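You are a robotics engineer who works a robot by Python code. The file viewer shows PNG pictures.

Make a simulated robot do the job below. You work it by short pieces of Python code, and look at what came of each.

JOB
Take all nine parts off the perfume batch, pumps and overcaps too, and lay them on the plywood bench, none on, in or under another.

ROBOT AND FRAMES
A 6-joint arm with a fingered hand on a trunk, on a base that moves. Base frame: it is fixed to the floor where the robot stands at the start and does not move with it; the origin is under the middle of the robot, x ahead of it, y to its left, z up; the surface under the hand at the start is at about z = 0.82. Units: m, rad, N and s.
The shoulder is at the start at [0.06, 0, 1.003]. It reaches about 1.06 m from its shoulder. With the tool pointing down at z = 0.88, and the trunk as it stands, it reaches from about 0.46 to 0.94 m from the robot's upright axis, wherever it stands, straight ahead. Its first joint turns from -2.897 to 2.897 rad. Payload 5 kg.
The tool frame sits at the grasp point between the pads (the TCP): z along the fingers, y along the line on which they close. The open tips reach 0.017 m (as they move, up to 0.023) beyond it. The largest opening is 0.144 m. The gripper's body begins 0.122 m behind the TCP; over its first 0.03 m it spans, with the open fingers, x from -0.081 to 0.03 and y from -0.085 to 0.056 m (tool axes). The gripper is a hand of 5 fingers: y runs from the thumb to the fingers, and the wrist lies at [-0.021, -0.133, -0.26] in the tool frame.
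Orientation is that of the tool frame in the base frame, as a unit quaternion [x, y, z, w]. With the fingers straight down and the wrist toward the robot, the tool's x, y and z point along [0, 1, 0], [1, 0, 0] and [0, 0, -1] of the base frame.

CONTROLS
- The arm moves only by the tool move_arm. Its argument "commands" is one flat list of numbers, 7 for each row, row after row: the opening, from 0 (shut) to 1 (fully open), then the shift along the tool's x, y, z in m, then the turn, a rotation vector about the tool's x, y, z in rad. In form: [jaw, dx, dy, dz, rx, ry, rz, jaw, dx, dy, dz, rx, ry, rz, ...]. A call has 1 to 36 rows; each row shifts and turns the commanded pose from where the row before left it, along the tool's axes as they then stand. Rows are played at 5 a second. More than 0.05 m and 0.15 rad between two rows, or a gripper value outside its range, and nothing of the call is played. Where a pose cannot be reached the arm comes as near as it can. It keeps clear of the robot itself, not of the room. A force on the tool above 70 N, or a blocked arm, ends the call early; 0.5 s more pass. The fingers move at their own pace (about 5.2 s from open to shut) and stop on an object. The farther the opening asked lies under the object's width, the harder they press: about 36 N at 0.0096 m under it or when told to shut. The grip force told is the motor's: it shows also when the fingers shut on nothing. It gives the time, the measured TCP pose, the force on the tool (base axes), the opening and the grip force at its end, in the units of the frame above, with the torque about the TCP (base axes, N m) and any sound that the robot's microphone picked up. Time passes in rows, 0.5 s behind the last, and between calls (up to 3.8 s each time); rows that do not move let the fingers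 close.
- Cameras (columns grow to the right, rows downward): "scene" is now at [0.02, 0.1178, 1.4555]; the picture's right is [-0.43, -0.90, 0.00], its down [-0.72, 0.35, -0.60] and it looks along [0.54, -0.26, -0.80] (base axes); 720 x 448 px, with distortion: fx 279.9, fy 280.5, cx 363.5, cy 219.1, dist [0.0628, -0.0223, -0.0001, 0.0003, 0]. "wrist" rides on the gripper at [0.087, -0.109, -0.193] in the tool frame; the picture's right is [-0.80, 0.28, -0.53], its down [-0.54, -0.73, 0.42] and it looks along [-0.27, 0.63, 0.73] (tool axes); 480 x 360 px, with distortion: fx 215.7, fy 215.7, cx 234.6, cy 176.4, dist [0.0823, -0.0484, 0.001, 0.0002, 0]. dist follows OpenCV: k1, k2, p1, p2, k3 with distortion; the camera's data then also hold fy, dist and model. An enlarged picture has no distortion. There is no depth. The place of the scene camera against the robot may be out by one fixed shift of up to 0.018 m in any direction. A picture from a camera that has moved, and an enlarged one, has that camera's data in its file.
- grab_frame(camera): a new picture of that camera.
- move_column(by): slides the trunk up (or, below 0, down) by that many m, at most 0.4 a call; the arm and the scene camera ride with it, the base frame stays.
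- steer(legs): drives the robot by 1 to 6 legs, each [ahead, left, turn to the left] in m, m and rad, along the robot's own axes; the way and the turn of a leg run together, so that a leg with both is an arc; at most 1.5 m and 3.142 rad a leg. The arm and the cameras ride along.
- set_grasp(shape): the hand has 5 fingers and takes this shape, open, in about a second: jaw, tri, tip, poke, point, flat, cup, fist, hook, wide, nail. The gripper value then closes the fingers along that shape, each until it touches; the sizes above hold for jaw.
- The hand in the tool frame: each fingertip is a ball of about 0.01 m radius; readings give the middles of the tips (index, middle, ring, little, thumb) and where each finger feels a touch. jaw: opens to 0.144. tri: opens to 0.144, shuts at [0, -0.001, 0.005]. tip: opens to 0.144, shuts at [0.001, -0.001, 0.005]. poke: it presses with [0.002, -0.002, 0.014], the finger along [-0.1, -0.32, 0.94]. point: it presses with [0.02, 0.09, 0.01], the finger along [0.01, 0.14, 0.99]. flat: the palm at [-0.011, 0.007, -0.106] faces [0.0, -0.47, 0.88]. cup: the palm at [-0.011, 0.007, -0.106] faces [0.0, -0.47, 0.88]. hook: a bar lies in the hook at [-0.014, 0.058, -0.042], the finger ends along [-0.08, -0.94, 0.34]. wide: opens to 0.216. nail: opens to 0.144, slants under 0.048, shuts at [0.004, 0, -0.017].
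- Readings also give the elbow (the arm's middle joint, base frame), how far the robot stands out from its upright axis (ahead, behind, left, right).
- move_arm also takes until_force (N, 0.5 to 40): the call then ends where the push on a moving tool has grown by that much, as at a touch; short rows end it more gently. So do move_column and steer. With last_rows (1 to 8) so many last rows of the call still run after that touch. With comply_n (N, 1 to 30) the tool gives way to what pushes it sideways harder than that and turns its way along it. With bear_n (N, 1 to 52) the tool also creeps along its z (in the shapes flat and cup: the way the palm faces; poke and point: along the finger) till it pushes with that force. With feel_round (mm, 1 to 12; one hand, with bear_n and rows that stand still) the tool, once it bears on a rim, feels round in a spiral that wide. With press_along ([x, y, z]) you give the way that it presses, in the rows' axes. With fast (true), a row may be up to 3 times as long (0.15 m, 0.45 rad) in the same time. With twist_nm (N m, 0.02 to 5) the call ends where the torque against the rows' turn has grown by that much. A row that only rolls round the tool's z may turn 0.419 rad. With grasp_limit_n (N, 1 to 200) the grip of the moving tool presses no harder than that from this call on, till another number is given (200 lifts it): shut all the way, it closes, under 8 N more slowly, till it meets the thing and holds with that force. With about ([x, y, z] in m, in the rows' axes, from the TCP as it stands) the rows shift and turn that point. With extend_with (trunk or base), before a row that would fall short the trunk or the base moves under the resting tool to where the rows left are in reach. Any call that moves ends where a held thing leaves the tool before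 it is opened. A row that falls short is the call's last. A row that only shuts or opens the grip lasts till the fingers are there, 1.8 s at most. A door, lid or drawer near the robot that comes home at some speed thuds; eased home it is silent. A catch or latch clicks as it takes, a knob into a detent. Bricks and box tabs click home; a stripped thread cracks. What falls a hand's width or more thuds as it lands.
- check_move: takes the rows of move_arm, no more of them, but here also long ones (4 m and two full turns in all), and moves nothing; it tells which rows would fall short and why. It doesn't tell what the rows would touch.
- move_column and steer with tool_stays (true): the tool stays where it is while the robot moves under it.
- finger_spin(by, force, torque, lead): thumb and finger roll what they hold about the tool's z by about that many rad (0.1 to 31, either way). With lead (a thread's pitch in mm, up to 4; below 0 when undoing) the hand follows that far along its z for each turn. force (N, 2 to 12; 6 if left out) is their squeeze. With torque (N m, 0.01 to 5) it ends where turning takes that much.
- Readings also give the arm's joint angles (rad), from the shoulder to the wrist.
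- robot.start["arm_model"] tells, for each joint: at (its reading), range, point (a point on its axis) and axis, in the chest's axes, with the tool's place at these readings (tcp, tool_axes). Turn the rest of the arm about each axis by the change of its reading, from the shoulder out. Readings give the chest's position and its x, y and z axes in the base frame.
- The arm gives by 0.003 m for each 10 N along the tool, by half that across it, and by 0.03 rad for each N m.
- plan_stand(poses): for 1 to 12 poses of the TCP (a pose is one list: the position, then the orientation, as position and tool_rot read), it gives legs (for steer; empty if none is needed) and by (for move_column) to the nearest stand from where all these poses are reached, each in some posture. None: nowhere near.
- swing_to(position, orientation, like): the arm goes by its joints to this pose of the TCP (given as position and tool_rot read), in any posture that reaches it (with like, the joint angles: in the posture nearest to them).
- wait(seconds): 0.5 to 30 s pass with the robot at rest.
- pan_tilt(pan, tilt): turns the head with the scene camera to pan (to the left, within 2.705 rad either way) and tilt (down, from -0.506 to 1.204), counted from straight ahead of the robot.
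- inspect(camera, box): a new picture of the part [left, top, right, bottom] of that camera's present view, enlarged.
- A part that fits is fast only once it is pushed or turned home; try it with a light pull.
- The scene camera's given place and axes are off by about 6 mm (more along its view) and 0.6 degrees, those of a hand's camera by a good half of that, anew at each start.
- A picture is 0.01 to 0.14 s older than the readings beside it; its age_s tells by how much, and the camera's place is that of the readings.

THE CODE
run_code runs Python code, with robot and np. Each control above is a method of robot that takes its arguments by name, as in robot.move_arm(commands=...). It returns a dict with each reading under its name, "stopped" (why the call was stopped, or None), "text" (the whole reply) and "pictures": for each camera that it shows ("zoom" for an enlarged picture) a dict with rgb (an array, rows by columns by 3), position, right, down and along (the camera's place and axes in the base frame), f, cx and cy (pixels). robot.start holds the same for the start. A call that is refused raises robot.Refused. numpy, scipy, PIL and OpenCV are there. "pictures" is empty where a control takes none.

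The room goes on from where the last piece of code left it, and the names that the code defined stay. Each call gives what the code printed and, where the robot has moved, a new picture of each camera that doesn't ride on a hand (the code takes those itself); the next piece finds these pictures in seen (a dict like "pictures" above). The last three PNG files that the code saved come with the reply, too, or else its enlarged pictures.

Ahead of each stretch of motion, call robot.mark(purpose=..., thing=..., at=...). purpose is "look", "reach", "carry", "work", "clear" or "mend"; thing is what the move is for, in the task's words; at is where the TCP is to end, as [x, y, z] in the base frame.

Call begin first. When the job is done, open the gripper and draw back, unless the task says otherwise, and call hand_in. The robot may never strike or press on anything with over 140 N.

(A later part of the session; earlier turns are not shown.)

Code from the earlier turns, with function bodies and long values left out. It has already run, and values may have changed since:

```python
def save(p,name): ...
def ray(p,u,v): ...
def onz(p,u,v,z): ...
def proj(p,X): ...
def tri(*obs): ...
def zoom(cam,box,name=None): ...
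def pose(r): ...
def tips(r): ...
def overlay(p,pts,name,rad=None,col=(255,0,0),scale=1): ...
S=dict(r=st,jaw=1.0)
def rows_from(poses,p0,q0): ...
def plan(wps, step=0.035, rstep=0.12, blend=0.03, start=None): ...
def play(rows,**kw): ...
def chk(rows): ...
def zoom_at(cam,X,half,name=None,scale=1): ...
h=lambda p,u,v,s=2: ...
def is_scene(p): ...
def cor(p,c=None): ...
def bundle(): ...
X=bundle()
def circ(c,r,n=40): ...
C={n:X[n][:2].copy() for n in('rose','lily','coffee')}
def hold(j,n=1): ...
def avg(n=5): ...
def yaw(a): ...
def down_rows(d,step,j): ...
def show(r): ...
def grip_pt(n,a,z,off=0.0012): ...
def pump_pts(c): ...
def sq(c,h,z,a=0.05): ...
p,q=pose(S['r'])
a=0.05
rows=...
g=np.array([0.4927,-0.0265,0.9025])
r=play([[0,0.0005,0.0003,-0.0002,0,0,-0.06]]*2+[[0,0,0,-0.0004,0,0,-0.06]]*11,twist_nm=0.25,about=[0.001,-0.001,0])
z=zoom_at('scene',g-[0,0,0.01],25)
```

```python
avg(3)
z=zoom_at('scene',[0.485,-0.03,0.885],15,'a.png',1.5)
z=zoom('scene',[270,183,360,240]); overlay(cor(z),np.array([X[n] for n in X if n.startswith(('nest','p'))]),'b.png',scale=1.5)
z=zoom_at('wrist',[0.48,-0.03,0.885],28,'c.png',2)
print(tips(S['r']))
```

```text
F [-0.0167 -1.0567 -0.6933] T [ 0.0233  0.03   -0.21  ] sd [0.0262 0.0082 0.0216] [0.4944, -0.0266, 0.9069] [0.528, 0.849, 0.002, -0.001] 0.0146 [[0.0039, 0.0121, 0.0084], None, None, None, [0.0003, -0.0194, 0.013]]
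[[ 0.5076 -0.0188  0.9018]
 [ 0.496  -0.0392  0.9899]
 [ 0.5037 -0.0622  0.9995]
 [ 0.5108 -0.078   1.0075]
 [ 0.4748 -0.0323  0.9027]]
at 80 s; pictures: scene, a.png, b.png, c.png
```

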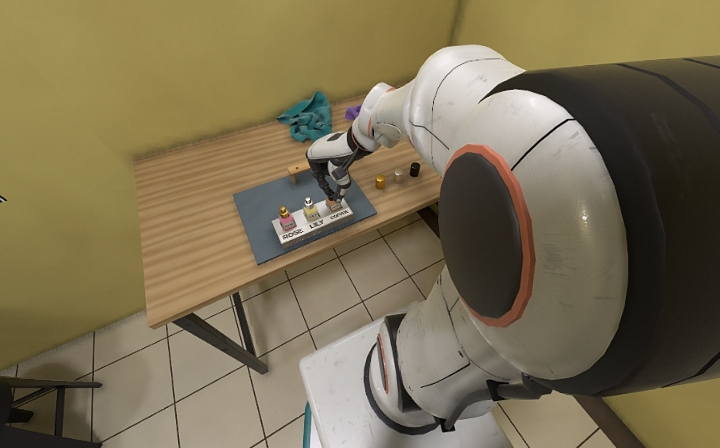

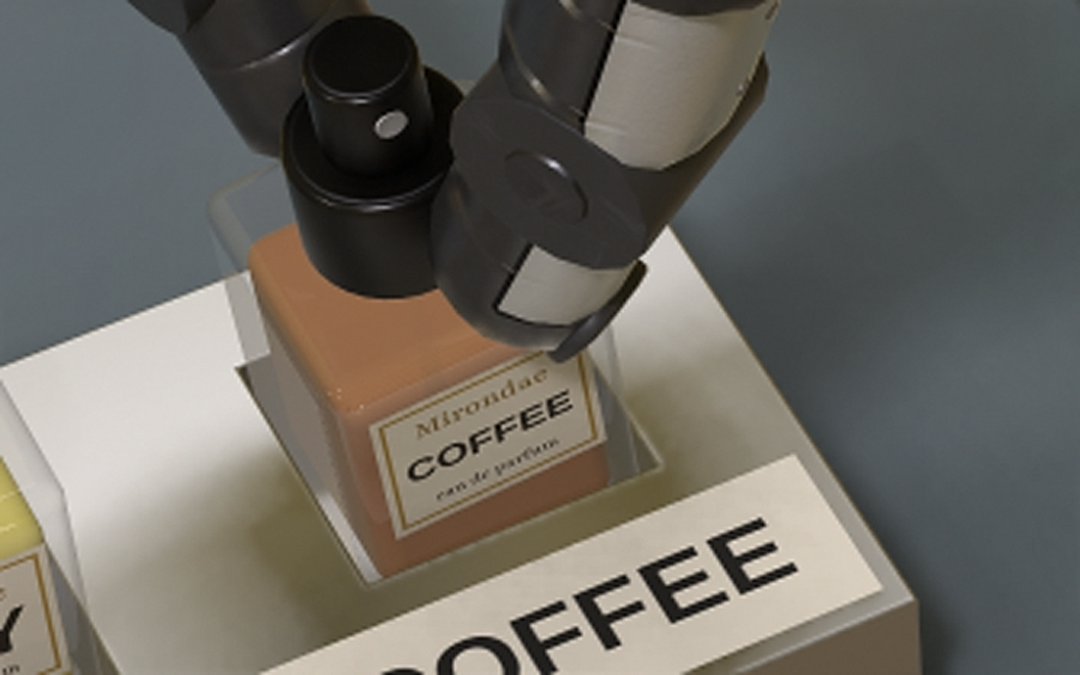

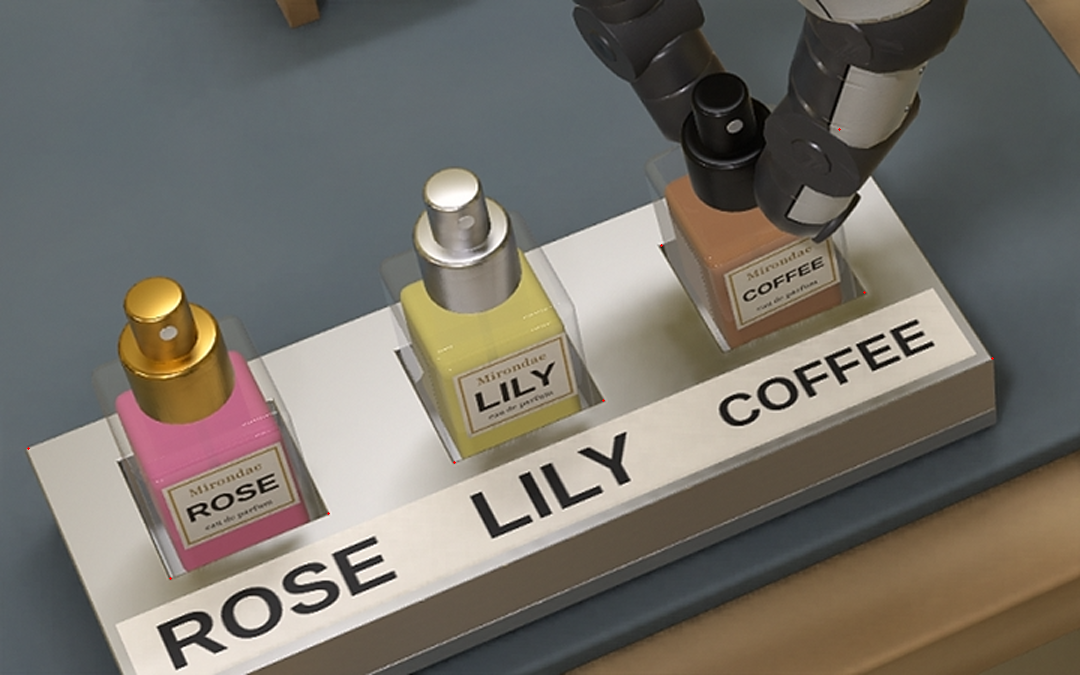

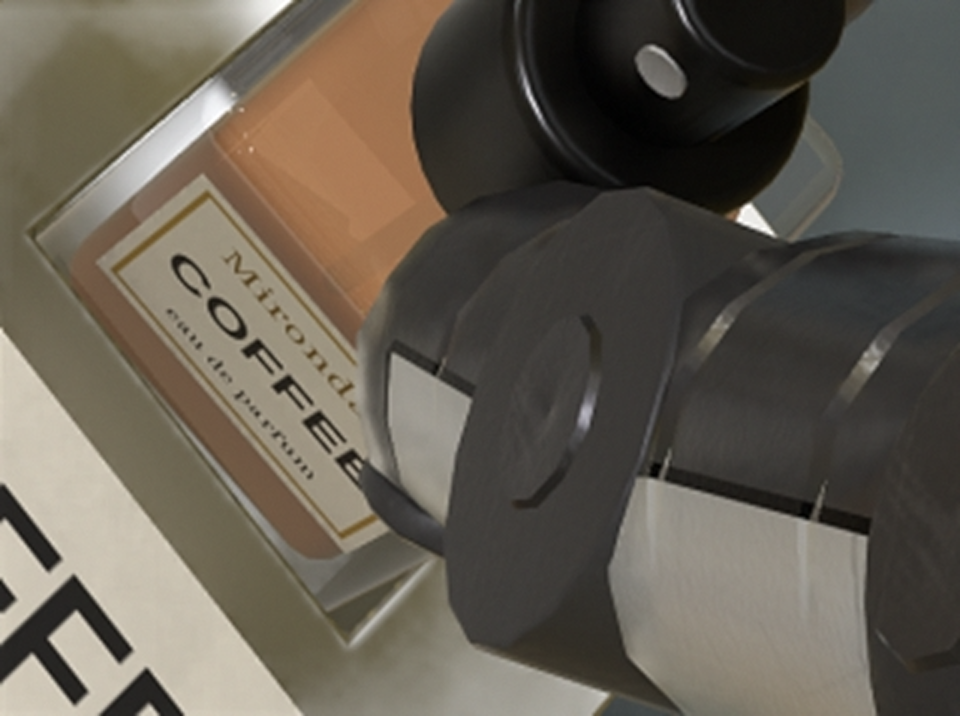

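```python
g=np.array([0.4928,-0.0262,0.9055])
robot.mark(purpose='mend',thing='coffee pump',at=g.tolist())
r=play(hold(0.22,1))
r=play(plan([(g,yaw(0.05),0.22)],step=0.01,rstep=0.09))
z=zoom_at('wrist',g-[0,0,0.005],50); overlay(cor(z),np.vstack([pump_pts(C['coffee']),tips(r)]),'a.png',scale=2)
z=zoom_at('scene',g-[0,0,0.01],25); overlay(cor(z),np.vstack([pump_pts(C['coffee']),sq(C['coffee'],0.017,0.884)]),'b.png')
print(tips(r))
```

```text
{'stopped': None, 'time': 81.2, 'position': [0.4941, -0.0259, 0.9058], 'tool_rot': [0.526, 0.851, 0.003, 0.0], 'ft_force': [-0.5, -1.0, -0.8], 'mean force': [0.16, -0.47, -0.13], 'ft_torque': [0.03, -0.01, 0.0], 'gripper_width': 0.0306, 'finger_force': 0.1}
{'stopped': None, 'time': 82.8, 'position': [0.4933, -0.0248, 0.9044], 'tool_rot': [0.689, 0.724, -0.001, -0.001], 'ft_force': [-0.1, 0.3, -0.5], 'ft_torque': [-0.01, 0.03, 0.0], 'gripper_width': 0.0306, 'finger_force': 0.1}
[[ 0.5186 -0.0221  0.898 ]
 [ 0.489  -0.0377  0.9713]
 [ 0.4858 -0.0611  0.9836]
 [ 0.4837 -0.0769  0.9918]
 [ 0.4663 -0.0254  0.901 ]]
at 83 s; pictures: scene, a.png, b.png
```

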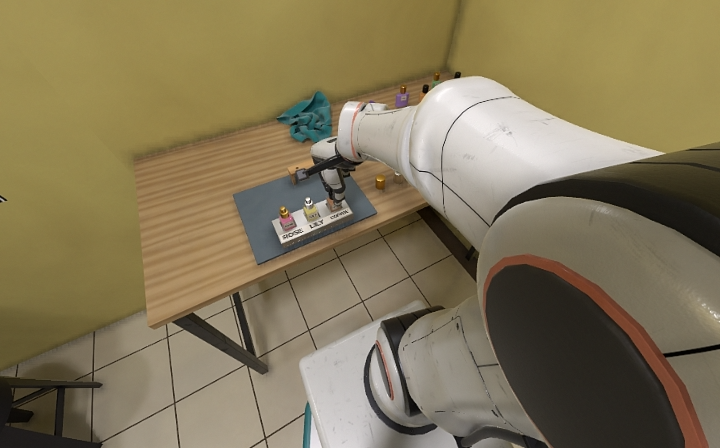

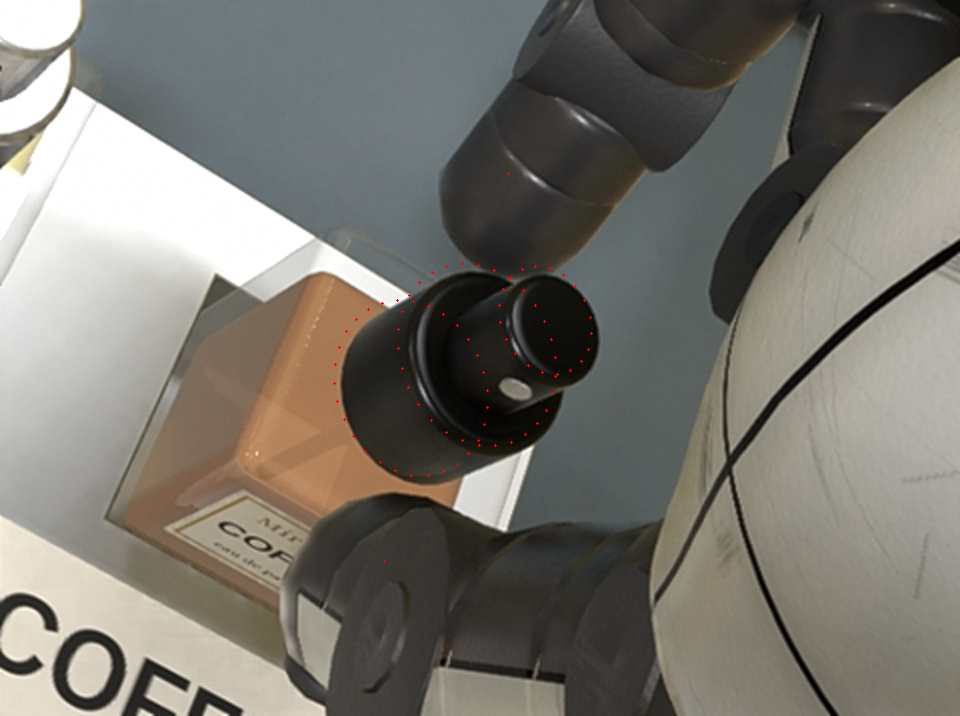

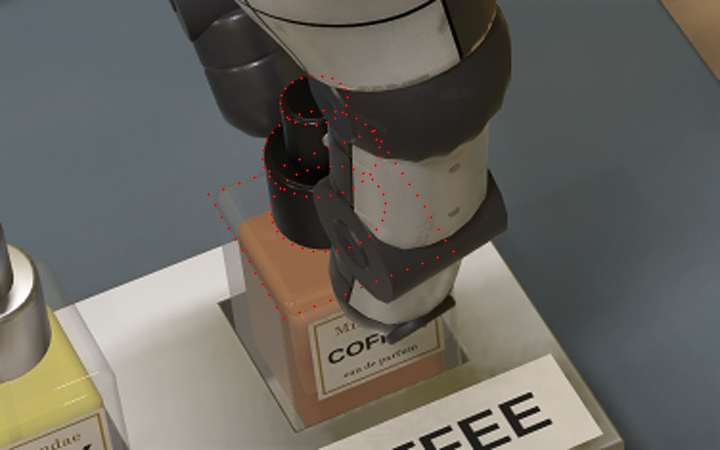

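```python
g=np.array([0.4928,-0.0267,0.9055])
robot.mark(purpose='work',thing='coffee pump',at=g.tolist())
r=play(plan([(g,yaw(0.05),0.19)],step=0.01))
r=show(robot.finger_spin(by=-1.5,force=12,lead=-2)); print(r['text'])
z=zoom_at('wrist',g-[0,0,0.005],50); overlay(cor(z),np.vstack([pump_pts(C['coffee']),tips(r)]),'a.png',scale=2)
z=zoom_at('scene',g-[0,0,0.01],25); overlay(cor(z),np.vstack([pump_pts(C['coffee']),sq(C['coffee'],0.017,0.884)]),'b.png')
```

```text
{'stopped': None, 'time': 83.5, 'position': [0.4915, -0.0296, 0.9063], 'tool_rot': [0.689, 0.725, -0.001, 0.0], 'ft_force': [0.4, -0.3, 0.3], 'ft_torque': [0.0, -0.02, -0.03], 'gripper_width': 0.0297, 'finger_force': 13.6, 'touch': [[0.0036, 0.0108, 0.0044], None, None, None, [0.0016, -0.0103, 0.002]]}
{'stopped': 'the wrist has no room to roll', 'time': 84.7, 'position': [0.4915, -0.0294, 0.906], 'tool_rot': [0.689, 0.725, -0.002, -0.001], 'ft_force': [0.5, 0.4, -0.7], 'mean force': [0.44, -0.08, 0.15], 'ft_torque': [-0.03, 0.02, 0.03], 'gripper_width': 0.0263, 'finger_force': 11.6, 'touch': [[0.0032, 0.01, 0.0052], None, None, None, [0.0023, -0.0105, 0.0021]]}
time: 84.7
position: [0.4915, -0.0294, 0.906]
tool_rot: [0.689, 0.725, -0.002, -0.001]
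ft_force: [0.5, 0.4, -0.7]
mean force: [0.44, -0.08, 0.15]
ft_torque: [-0.03, 0.02, 0.03]
gripper_width: 0.0263
finger_force: 11.6
shape: tip
fingertips: [[0.0012, 0.0182, 0.0037], [-0.0118, -0.0036, -0.0831], [-0.0358, -0.0068, -0.0919], [-0.0517, -0.008, -0.0999], [-0.0001, -0.0185, 0.0025]]
touch: [[0.0032, 0.01, 0.0052], -, -, -, [0.0023, -0.0105, 0.0021]]
joint angles: [0.185, -0.286, 0.0, 2.419, 0.244, 0.466, -0.648]
elbow: [-0.0021, 0.0108, 1.3538]
trunk travel left (down, up): [-0.411, 0.179]
robot x, y, heading: [0.0031, 0.0016, -0.002]
stands out: [0.554, 0.319, 0.319, 0.319]
chest position: [0.0, -0.0004, 1.002]
chest axes: [[1.0, 0.0, -0.0003], [0.0, 1.0, -0.0003], [0.0003, 0.0003, 1.0]]
head pan, tilt: [-0.449, 0.927]
fingers rolled: 0.0
strokes: 0
stopped: the wrist has no room to roll
at 85 s; pictures: scene, a.png, b.png
```

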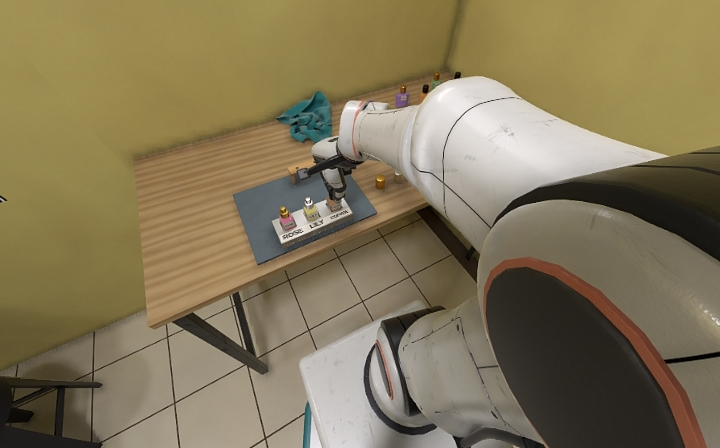

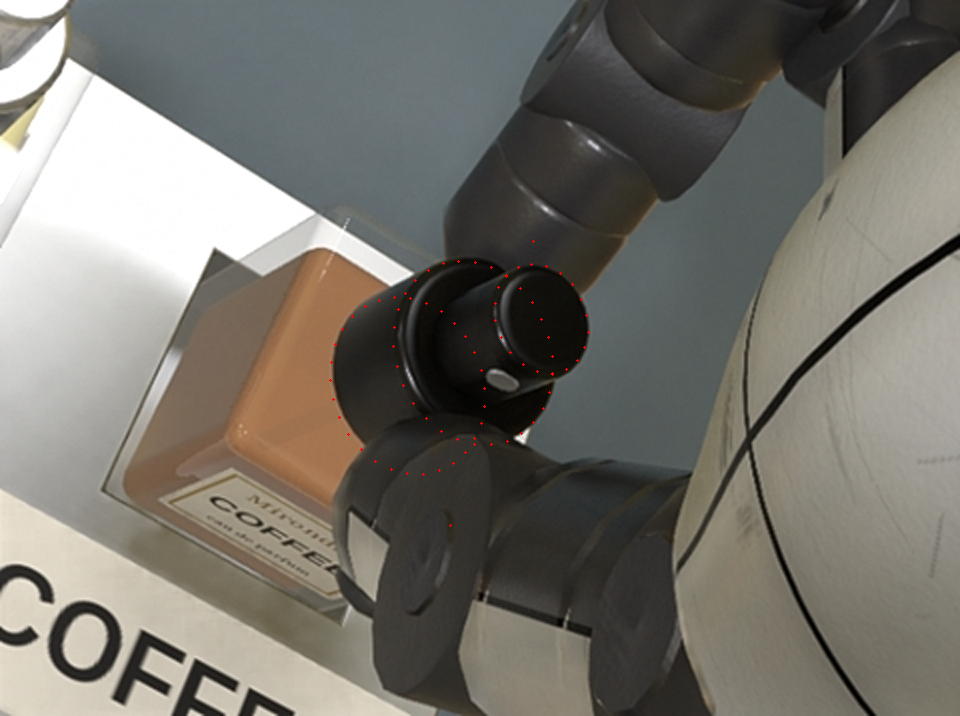

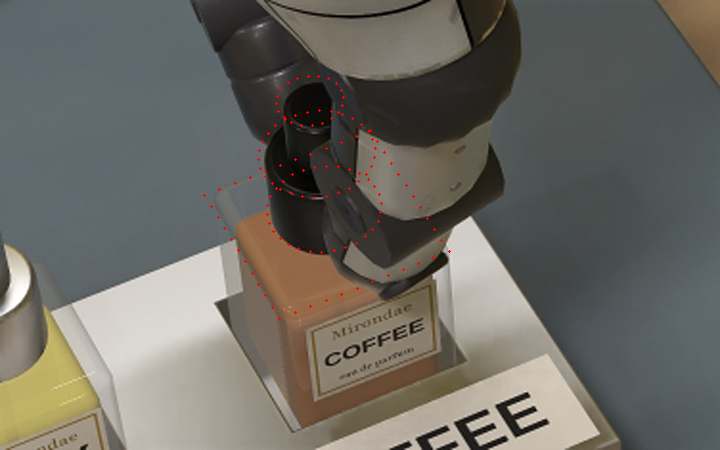

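```python
import re,ast
def cmd_pose():
    t=robot.check_move(commands=[S['jaw'],0,0,0,0,0,0])
    m=re.search(r'\(base frame\): (\[\[.*\]\])',t['text']); T=np.array(ast.literal_eval(m.group(1)))
    return T
c=robot.check_move(commands=[0.2,0,0,0,0,0,0]); print({k:v for k,v in c.items() if k!='text'})
print(cmd_pose()-tips(S['r']))
for ang in (-2.4,2.0):
    chk([[0,0,0,0,0,0,ang/12]]*12)
```

```text
{'stopped': None, 'every row is in reach': '', 'fingertips at the last pose, as now bent (base frame)': [[0.51, -0.026, 0.902], [0.489, -0.04, 0.989], [0.487, -0.064, 0.999], [0.487, -0.08, 1.007], [0.473, -0.029, 0.903]], 'pictures': {}}
[[ 0.0004  0.0013 -0.0002]
 [ 0.0001  0.0012 -0.0001]
 [ 0.0001  0.0014  0.001 ]
 [ 0.0004  0.0013  0.001 ]
 [-0.      0.0014 -0.0006]]
would fall short: row 11, 12 (row 11: joint 6 at its end (1 is at the shoulder); short by 0.002 m and 0.209 rad; another posture of the arm reaches the last pose; with extend_with the robot looks for a place from which the rows are in reach)
fingertips at the last pose, as now bent (base frame): [[0.478, -0.018, 0.902], [0.503, -0.021, 0.989], [0.52, -0.004, 0.998], [0.531, 0.007, 1.006], [0.507, -0.04, 0.903]]
every row is in reach
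fingertips at the last pose, as now bent (base frame): [[0.486, -0.045, 0.902], [0.482, -0.02, 0.989], [0.461, -0.008, 0.998], [0.446, -0.001, 1.006], [0.499, -0.011, 0.903]]
at 85 s; pictures: scene
```

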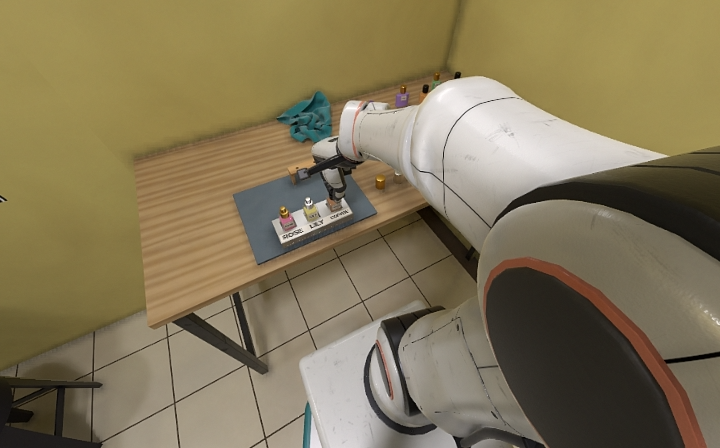

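```python
def cstart():
    p,q=pose(S['r']); d=(cmd_pose()-tips(S['r']))
    return p+d.mean(0),q
def go(wps,kw={},**k): return play(plan(wps,start=cstart(),**k),**kw)
def tcp_for(c,a,z,off): return np.r_[c,z]-yaw(a).apply([off[0],off[1],0])
OFF=(0.0005,0.0015)
PC=dict(coffee=np.array([0.4922,-0.0258]),lily=np.array([0.4889,0.0397]),rose=np.array([0.4856,0.1051]))
g=tcp_for(PC['coffee'],0.05,0.9055,OFF)
robot.mark(purpose='mend',thing='coffee pump',at=g.tolist())
r=play(hold(0.3,1))
r=go([(g+[0,0,0.028],yaw(0.05),0.4)],step=0.012)
r=show(robot.set_grasp(shape='tri')); S['jaw']=0.24
robot.mark(purpose='reach',thing='coffee pump',at=g.tolist())
r=go([(g,yaw(0.05),0.24)],step=0.002)
z=zoom_at('wrist',g-[0,0,0.005],50); overlay(cor(z),np.vstack([pump_pts(PC['coffee']),tips(r)]),'a.png',scale=2)
print(g,r['fingertips'])
```

```text
{'stopped': None, 'time': 86.2, 'position': [0.4914, -0.0294, 0.9061], 'tool_rot': [0.689, 0.725, -0.002, -0.001], 'ft_force': [-0.2, 0.1, 0.3], 'mean force': [0.0, -0.07, -0.05], 'ft_torque': [0.0, 0.01, 0.02], 'gripper_width': 0.0438, 'finger_force': 0.1}
{'stopped': None, 'time': 87.5, 'position': [0.4893, -0.0265, 0.9349], 'tool_rot': [0.688, 0.726, -0.001, 0.004], 'ft_force': [-0.5, 0.6, 0.2], 'ft_torque': [-0.02, 0.03, 0.01], 'gripper_width': 0.0563, 'finger_force': 0.0}
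{'stopped': None, 'time': 88.4, 'position': [0.4895, -0.0261, 0.9344], 'tool_rot': [0.688, 0.726, -0.002, 0.004], 'ft_force': [-0.1, 0.7, 0.5], 'ft_torque': [-0.01, 0.04, -0.03], 'gripper_width': 0.1341, 'finger_force': 0.0}
{'stopped': None, 'time': 91.7, 'position': [0.4906, -0.0253, 0.9063], 'tool_rot': [0.691, 0.723, 0.001, -0.002], 'ft_force': [0.6, -0.3, -0.2], 'ft_torque': [-0.01, 0.0, 0.0], 'gripper_width': 0.0339, 'finger_force': 0.2}
[ 0.4907 -0.0264  0.9055] [[0.012, 0.0265, 0.006], [-0.0117, 0.0269, 0.0041], [-0.0354, -0.0098, -0.0782], [-0.0521, -0.0114, -0.0885], [0.0001, -0.0286, 0.0038]]
at 92 s; pictures: scene, a.png
```

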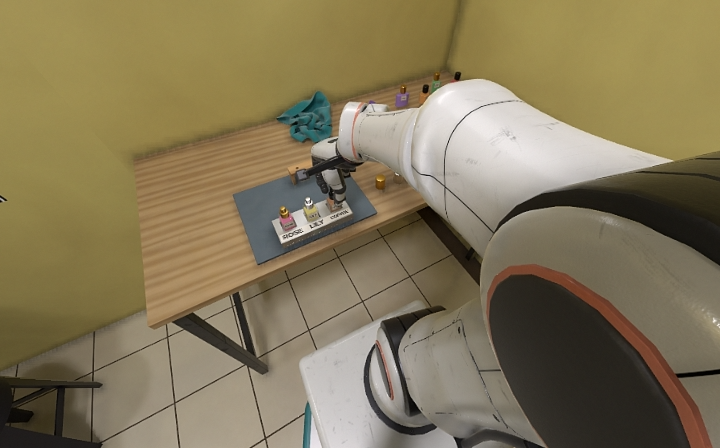

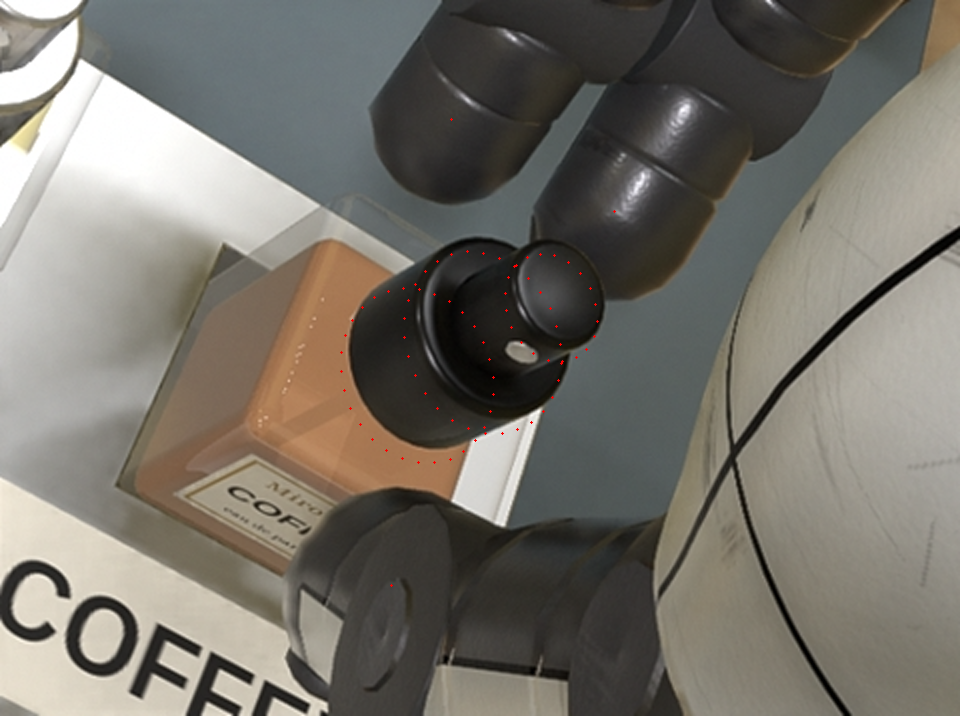

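```python
r=play(hold(0,2),grasp_limit_n=28); print(r['fingertips'])
z=zoom_at('wrist',g-[0,0,0.005],50); overlay(cor(z),np.vstack([pump_pts(PC['coffee']),tips(r)]),'a.png',scale=2)
z=zoom_at('scene',g-[0,0,0.01],25,'b.png')
```

```text
{'stopped': None, 'time': 93.6, 'position': [0.4907, -0.0254, 0.9064], 'tool_rot': [0.691, 0.723, 0.001, -0.001], 'ft_force': [0.8, 0.6, -0.1], 'mean force': [0.42, 0.1, 0.42], 'ft_torque': [-0.01, 0.01, 0.0], 'gripper_width': 0.0104, 'finger_force': 19.1, 'touch': [[0.0089, 0.009, 0.0045], [-0.0075, 0.0077, 0.0061], None, None, [0.0009, -0.0082, 0.0039]]}
[[0.0126, 0.0136, 0.0057], [-0.0124, 0.0139, 0.0051], [-0.0354, -0.0089, -0.0883], [-0.0505, -0.0092, -0.0963], [-0.0001, -0.0171, 0.0045]]
at 94 s; pictures: scene, a.png, b.png
```

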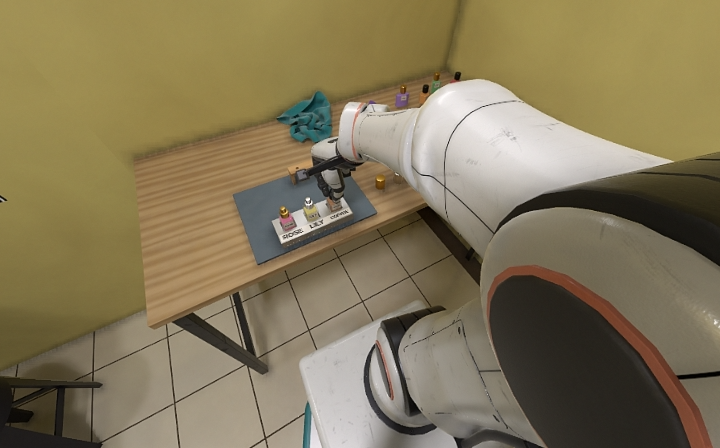

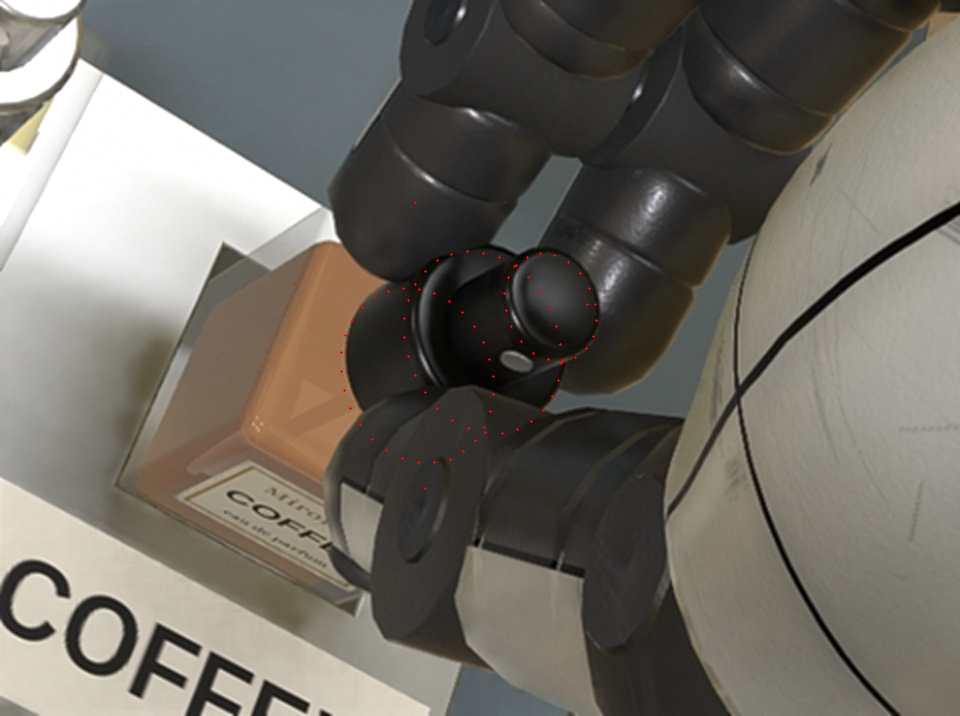

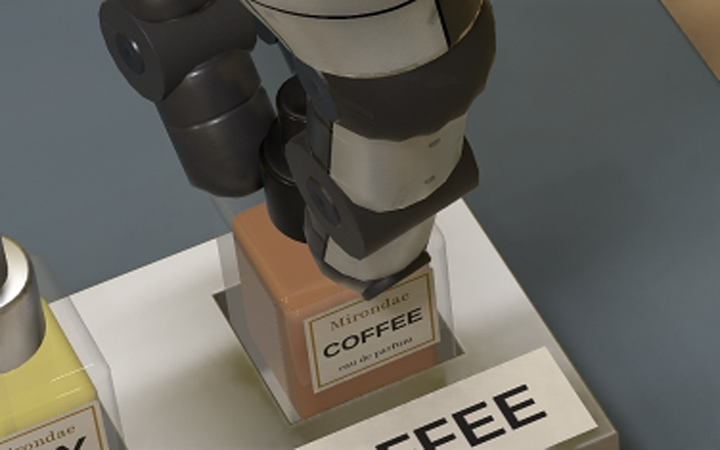

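```python
robot.mark(purpose='work',thing='coffee pump',at=(g+[0,0,0.003]).tolist())
r=play([[0,0,0,-0.00015,0,0,-0.06]]*13,twist_nm=0.4,about=[0.0005,0.0015,0]); print(r['fingertips'])
def look(n):
    c=np.r_[PC[n],0.9]
    z=zoom_at('wrist',c,50,'a.png',2)
    z=zoom_at('scene',c-[0,0,0.005],25); overlay(cor(z),np.vstack([pump_pts(PC[n]),sq(PC[n],0.017,0.884),[X[k] for k in X if k.startswith(('nest','p'))]]),'b.png',scale=1.3)
look('coffee')
```

```text
{'stopped': None, 'time': 96.7, 'position': [0.4922, -0.0286, 0.9057], 'tool_rot': [0.362, 0.932, 0.002, -0.001], 'ft_force': [0.5, 0.2, -0.6], 'ft_torque': [0.02, -0.01, -0.05], 'gripper_width': 0.0104, 'finger_force': 19.6, 'touch': [[0.0078, 0.0078, 0.0049], [-0.0081, 0.0089, 0.0055], None, None, [-0.0023, -0.0082, 0.0027]]}
[[0.0133, 0.0132, 0.0044], [-0.0128, 0.0151, 0.0053], [-0.036, -0.0059, -0.0944], [-0.0528, -0.0074, -0.1005], [-0.0044, -0.0162, 0.0029]]
at 97 s; pictures: scene, a.png, b.png
```

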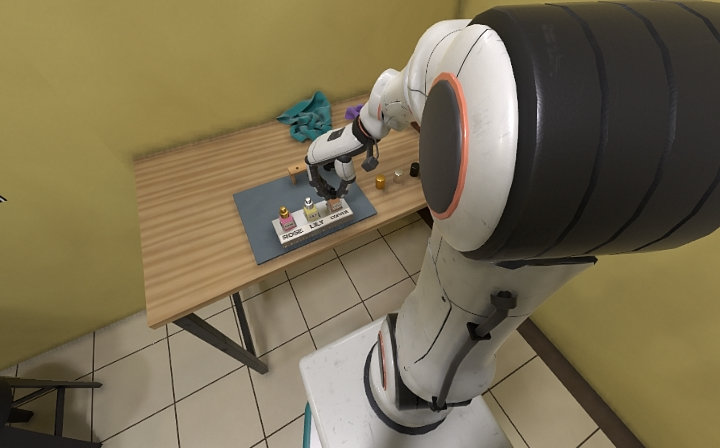

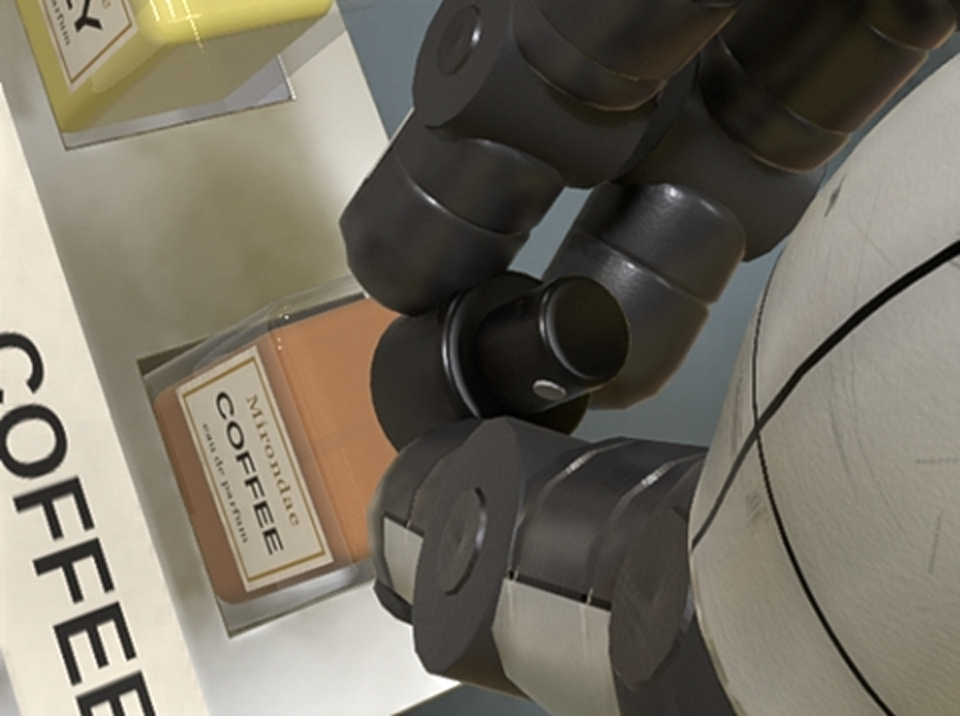

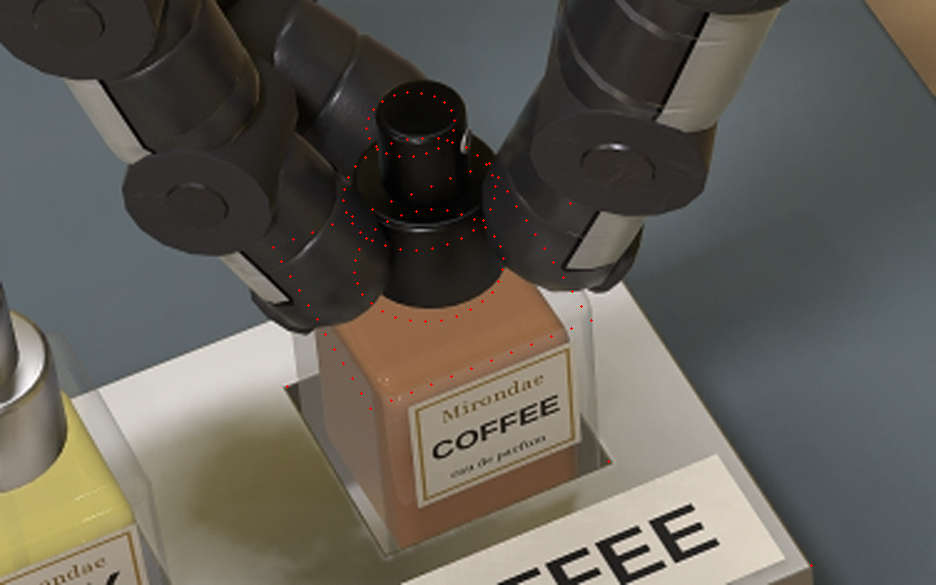

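```python
print(cstart()[0])
r=play([[0,0.0004,0.0003,-0.0004,0,0,-0.08]]*4+[[0,0,0,-0.0004,0,0,-0.08]]*8,twist_nm=0.3,about=[-0.001,0.0015,0]); print(r['fingertips'])
look('coffee'); print(cstart()[0], r['joint angles'])
```

```text
[ 0.4915 -0.0271  0.907 ]
{'stopped': None, 'time': 100.0, 'position': [0.4921, -0.025, 0.9124], 'tool_rot': [-0.108, 0.994, 0.004, 0.001], 'ft_force': [-0.3, -0.4, -0.7], 'ft_torque': [-0.01, -0.04, -0.03], 'gripper_width': 0.0097, 'finger_force': 19.5, 'touch': [[0.008, 0.0084, 0.0042], [-0.0078, 0.0075, 0.0055], None, None, [-0.0001, -0.008, 0.0038]]}
[[0.0131, 0.0134, 0.0068], [-0.0133, 0.0129, 0.005], [-0.036, -0.0059, -0.0944], [-0.0528, -0.0074, -0.1005], [0.0, -0.0175, 0.005]]
[ 0.4919 -0.0263  0.9123] [0.311, 0.251, 0.0, 1.822, 0.019, 1.751, -2.817]
at 100 s; pictures: scene, a.png, b.png
```

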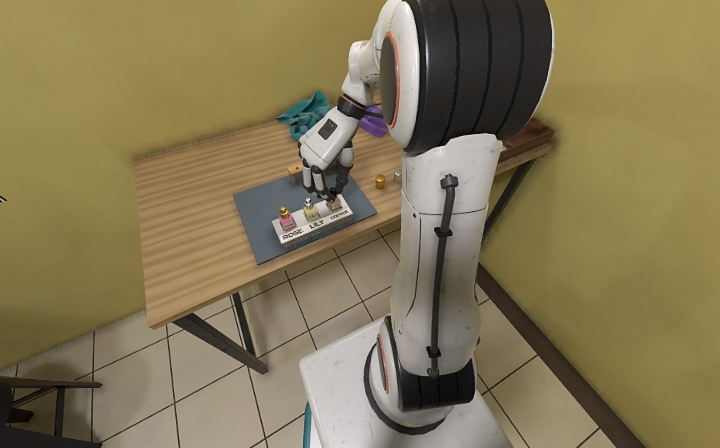

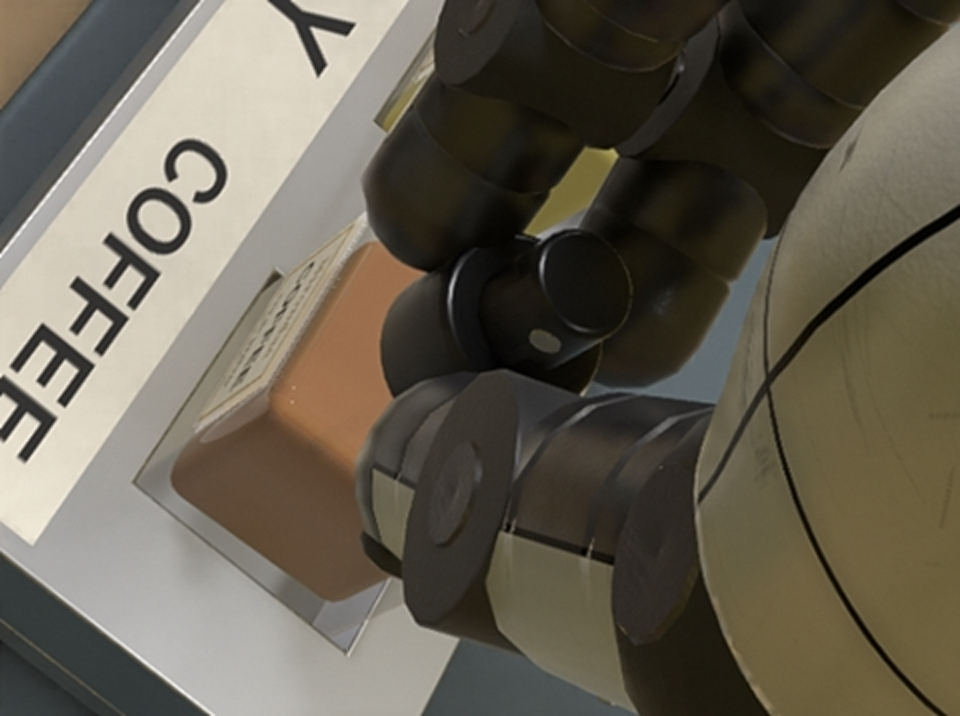

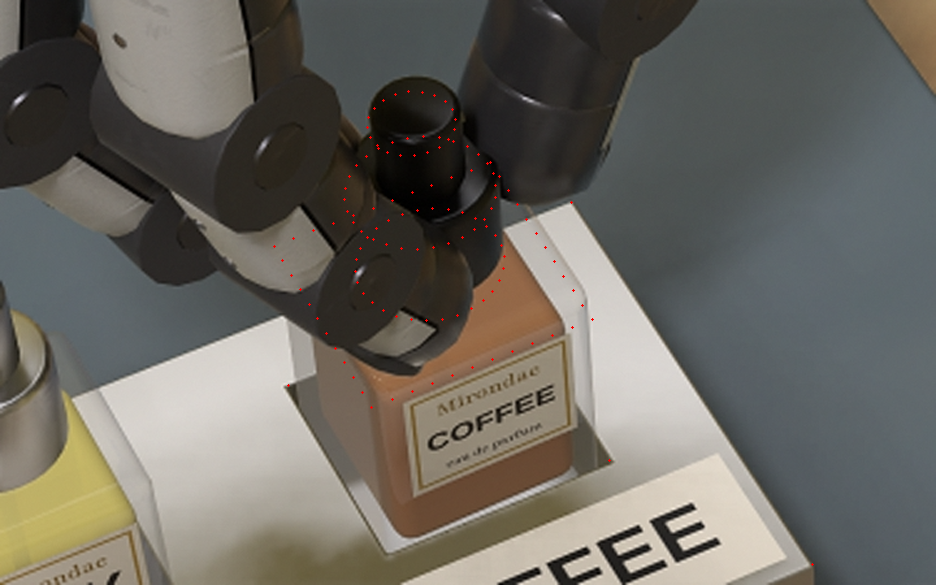

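```python
def cur_yaw():
    y=pose(S['r'])[1].apply([0,1,0]); return np.arctan2(y[1],y[0])
def turn_rows(c,a1,z1,j,rate=0.13,off=None,zfirst=False):
    off=OFF if off is None else off
    p0,q0=cstart(); a0=cur_yaw(); q0=yaw(a0)
    n=int(np.ceil(abs(a1-a0)/rate+1)); w=np.ones(n); w[0]=w[-1]=0.5; s=np.cumsum(w)/w.sum()
    e0=p0-tcp_for(c,a0,p0[2],off)
    ps=[(tcp_for(c,a0+(a1-a0)*k,p0[2]+(z1-p0[2])*k,off)+e0*max(0,1-(i+1)/4),yaw(a0+(a1-a0)*k),j) for i,k in enumerate(s)]
    return rows_from(ps,p0,q0)
n='coffee'; PC[n]=np.array([0.4926,-0.0256])
robot.mark(purpose='work',thing='coffee pump',at=tcp_for(PC[n],-1.7,0.9065,OFF).tolist())
r=go([(tcp_for(PC[n],cur_yaw(),0.9068,OFF),None,0)],step=0.004)
r=play(hold(0.18,1)); print(r['fingertips'])
rows=turn_rows(PC[n],-1.7,0.9065,0.18); chk(rows)
r=play(rows); print(r['joint angles'])
look(n)
```

```text
{'stopped': None, 'time': 101.0, 'position': [0.4943, -0.0266, 0.9066], 'tool_rot': [-0.108, 0.994, 0.005, 0.001], 'ft_force': [0.6, 0.0, 1.8], 'ft_torque': [0.04, 0.05, 0.0], 'gripper_width': 0.0098, 'finger_force': 19.6, 'touch': [[0.0082, 0.0089, 0.0054], [-0.0083, 0.0088, 0.0038], None, None, [0.0, -0.0079, 0.0043]]}
{'stopped': None, 'time': 102.5, 'position': [0.4942, -0.0267, 0.9061], 'tool_rot': [-0.108, 0.994, 0.005, 0.001], 'ft_force': [-0.6, -0.1, -0.9], 'mean force': [0.01, -0.01, 0.61], 'ft_torque': [0.01, 0.01, 0.02], 'gripper_width': 0.0274, 'finger_force': 0.0}
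[[0.013, 0.0236, 0.006], [-0.0125, 0.0232, 0.0048], [-0.0355, -0.0092, -0.082], [-0.0524, -0.011, -0.0908], [0.0, -0.0248, 0.0041]]
every row is in reach
fingertips at the last pose, as now bent (base frame): [[0.501, -0.049, 0.9], [0.477, -0.045, 0.901], [0.457, -0.011, 0.988], [0.441, -0.007, 0.997], [0.495, 0.001, 0.903]]
{'stopped': None, 'time': 108.6, 'position': [0.491, -0.0241, 0.9056], 'tool_rot': [0.998, -0.067, 0.001, -0.005], 'ft_force': [-0.2, 0.8, -0.2], 'ft_torque': [0.0, 0.0, -0.01], 'gripper_width': 0.0274, 'finger_force': 0.0}
[-0.246, 0.089, 0.0, 2.037, -1.073, 1.587, 1.724]
at 109 s; pictures: scene, a.png, b.png
```

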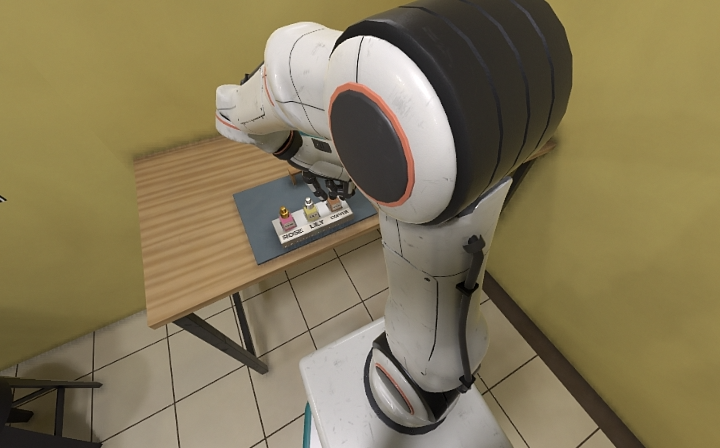

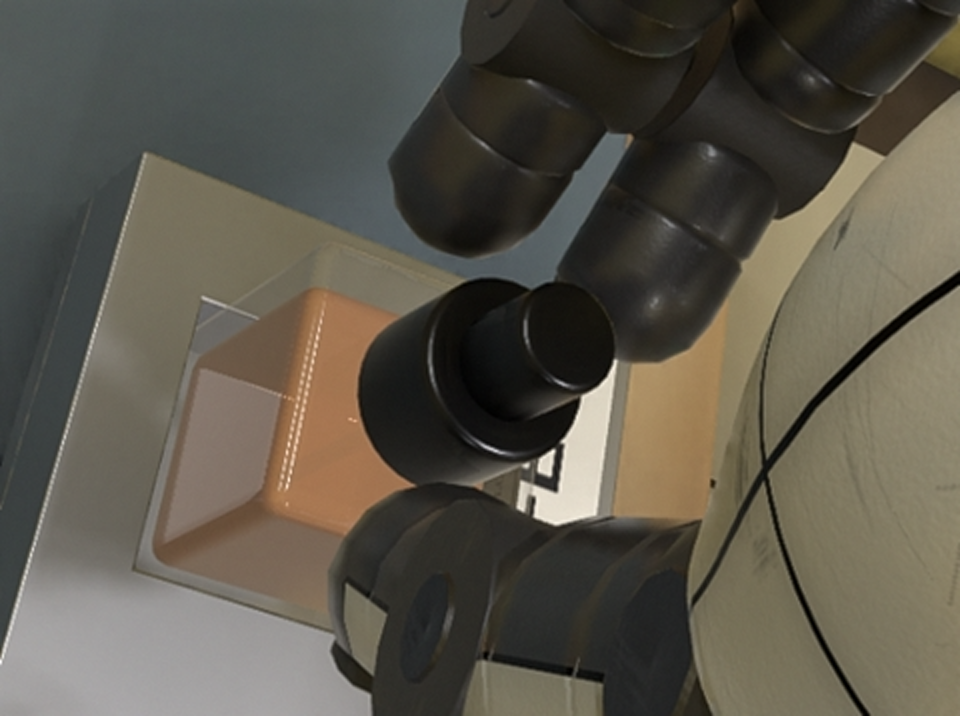

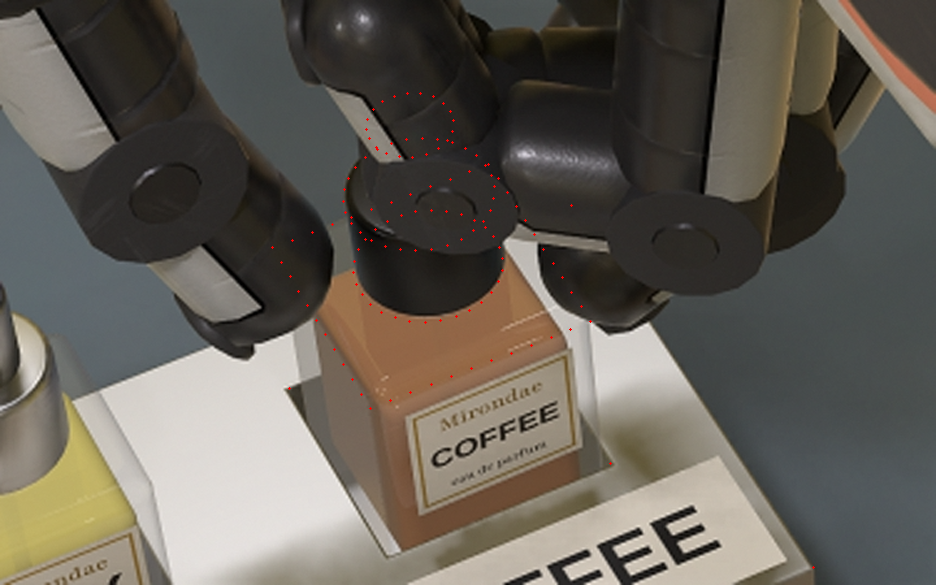

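```python
robot.mark(purpose='work',thing='coffee pump',at=tcp_for(PC[n],1.75,0.9105,OFF).tolist())
r=play(hold(0,1),grasp_limit_n=15)
rows=turn_rows(PC[n],1.75,0.9105,0)
r=play(rows,twist_nm=0.35); print(r['joint angles'])
look(n); avg(2)
```

```text
{'stopped': None, 'time': 110.5, 'position': [0.4909, -0.0238, 0.9057], 'tool_rot': [0.998, -0.065, 0.0, -0.006], 'ft_force': [0.0, 0.4, -0.9], 'mean force': [0.02, -0.09, 0.15], 'ft_torque': [-0.06, 0.02, -0.01], 'gripper_width': 0.0118, 'finger_force': 10.1, 'touch': [[0.01, 0.0102, 0.0055], [-0.0059, 0.0038, 0.004], None, None, [0.0014, -0.0085, 0.0034]]}
{'stopped': None, 'time': 116.7, 'position': [0.4943, -0.0278, 0.9119], 'tool_rot': [-0.089, 0.996, 0.003, 0.005], 'ft_force': [0.2, -0.3, -0.9], 'ft_torque': [0.02, -0.06, -0.03], 'gripper_width': 0.0111, 'finger_force': 10.2, 'touch': [[0.0088, 0.0102, 0.0043], [-0.006, 0.0042, 0.0054], None, None, [0.001, -0.0089, 0.0031]]}
[0.319, 0.241, 0.0, 1.834, 0.047, 1.723, -2.789]
F [ 0.82   0.195 -0.43 ] T [ 0.015 -0.07   0.02 ] sd [0.005 0.    0.01 ] [0.4942, -0.0278, 0.9119] [-0.088, 0.996, 0.003, 0.004] 0.011 [[0.0096, 0.0102, 0.0036], [-0.0058, 0.0039, 0.0057], None, None, [0.0013, -0.0091, 0.0025]]
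at 118 s; pictures: scene, a.png, b.png
```

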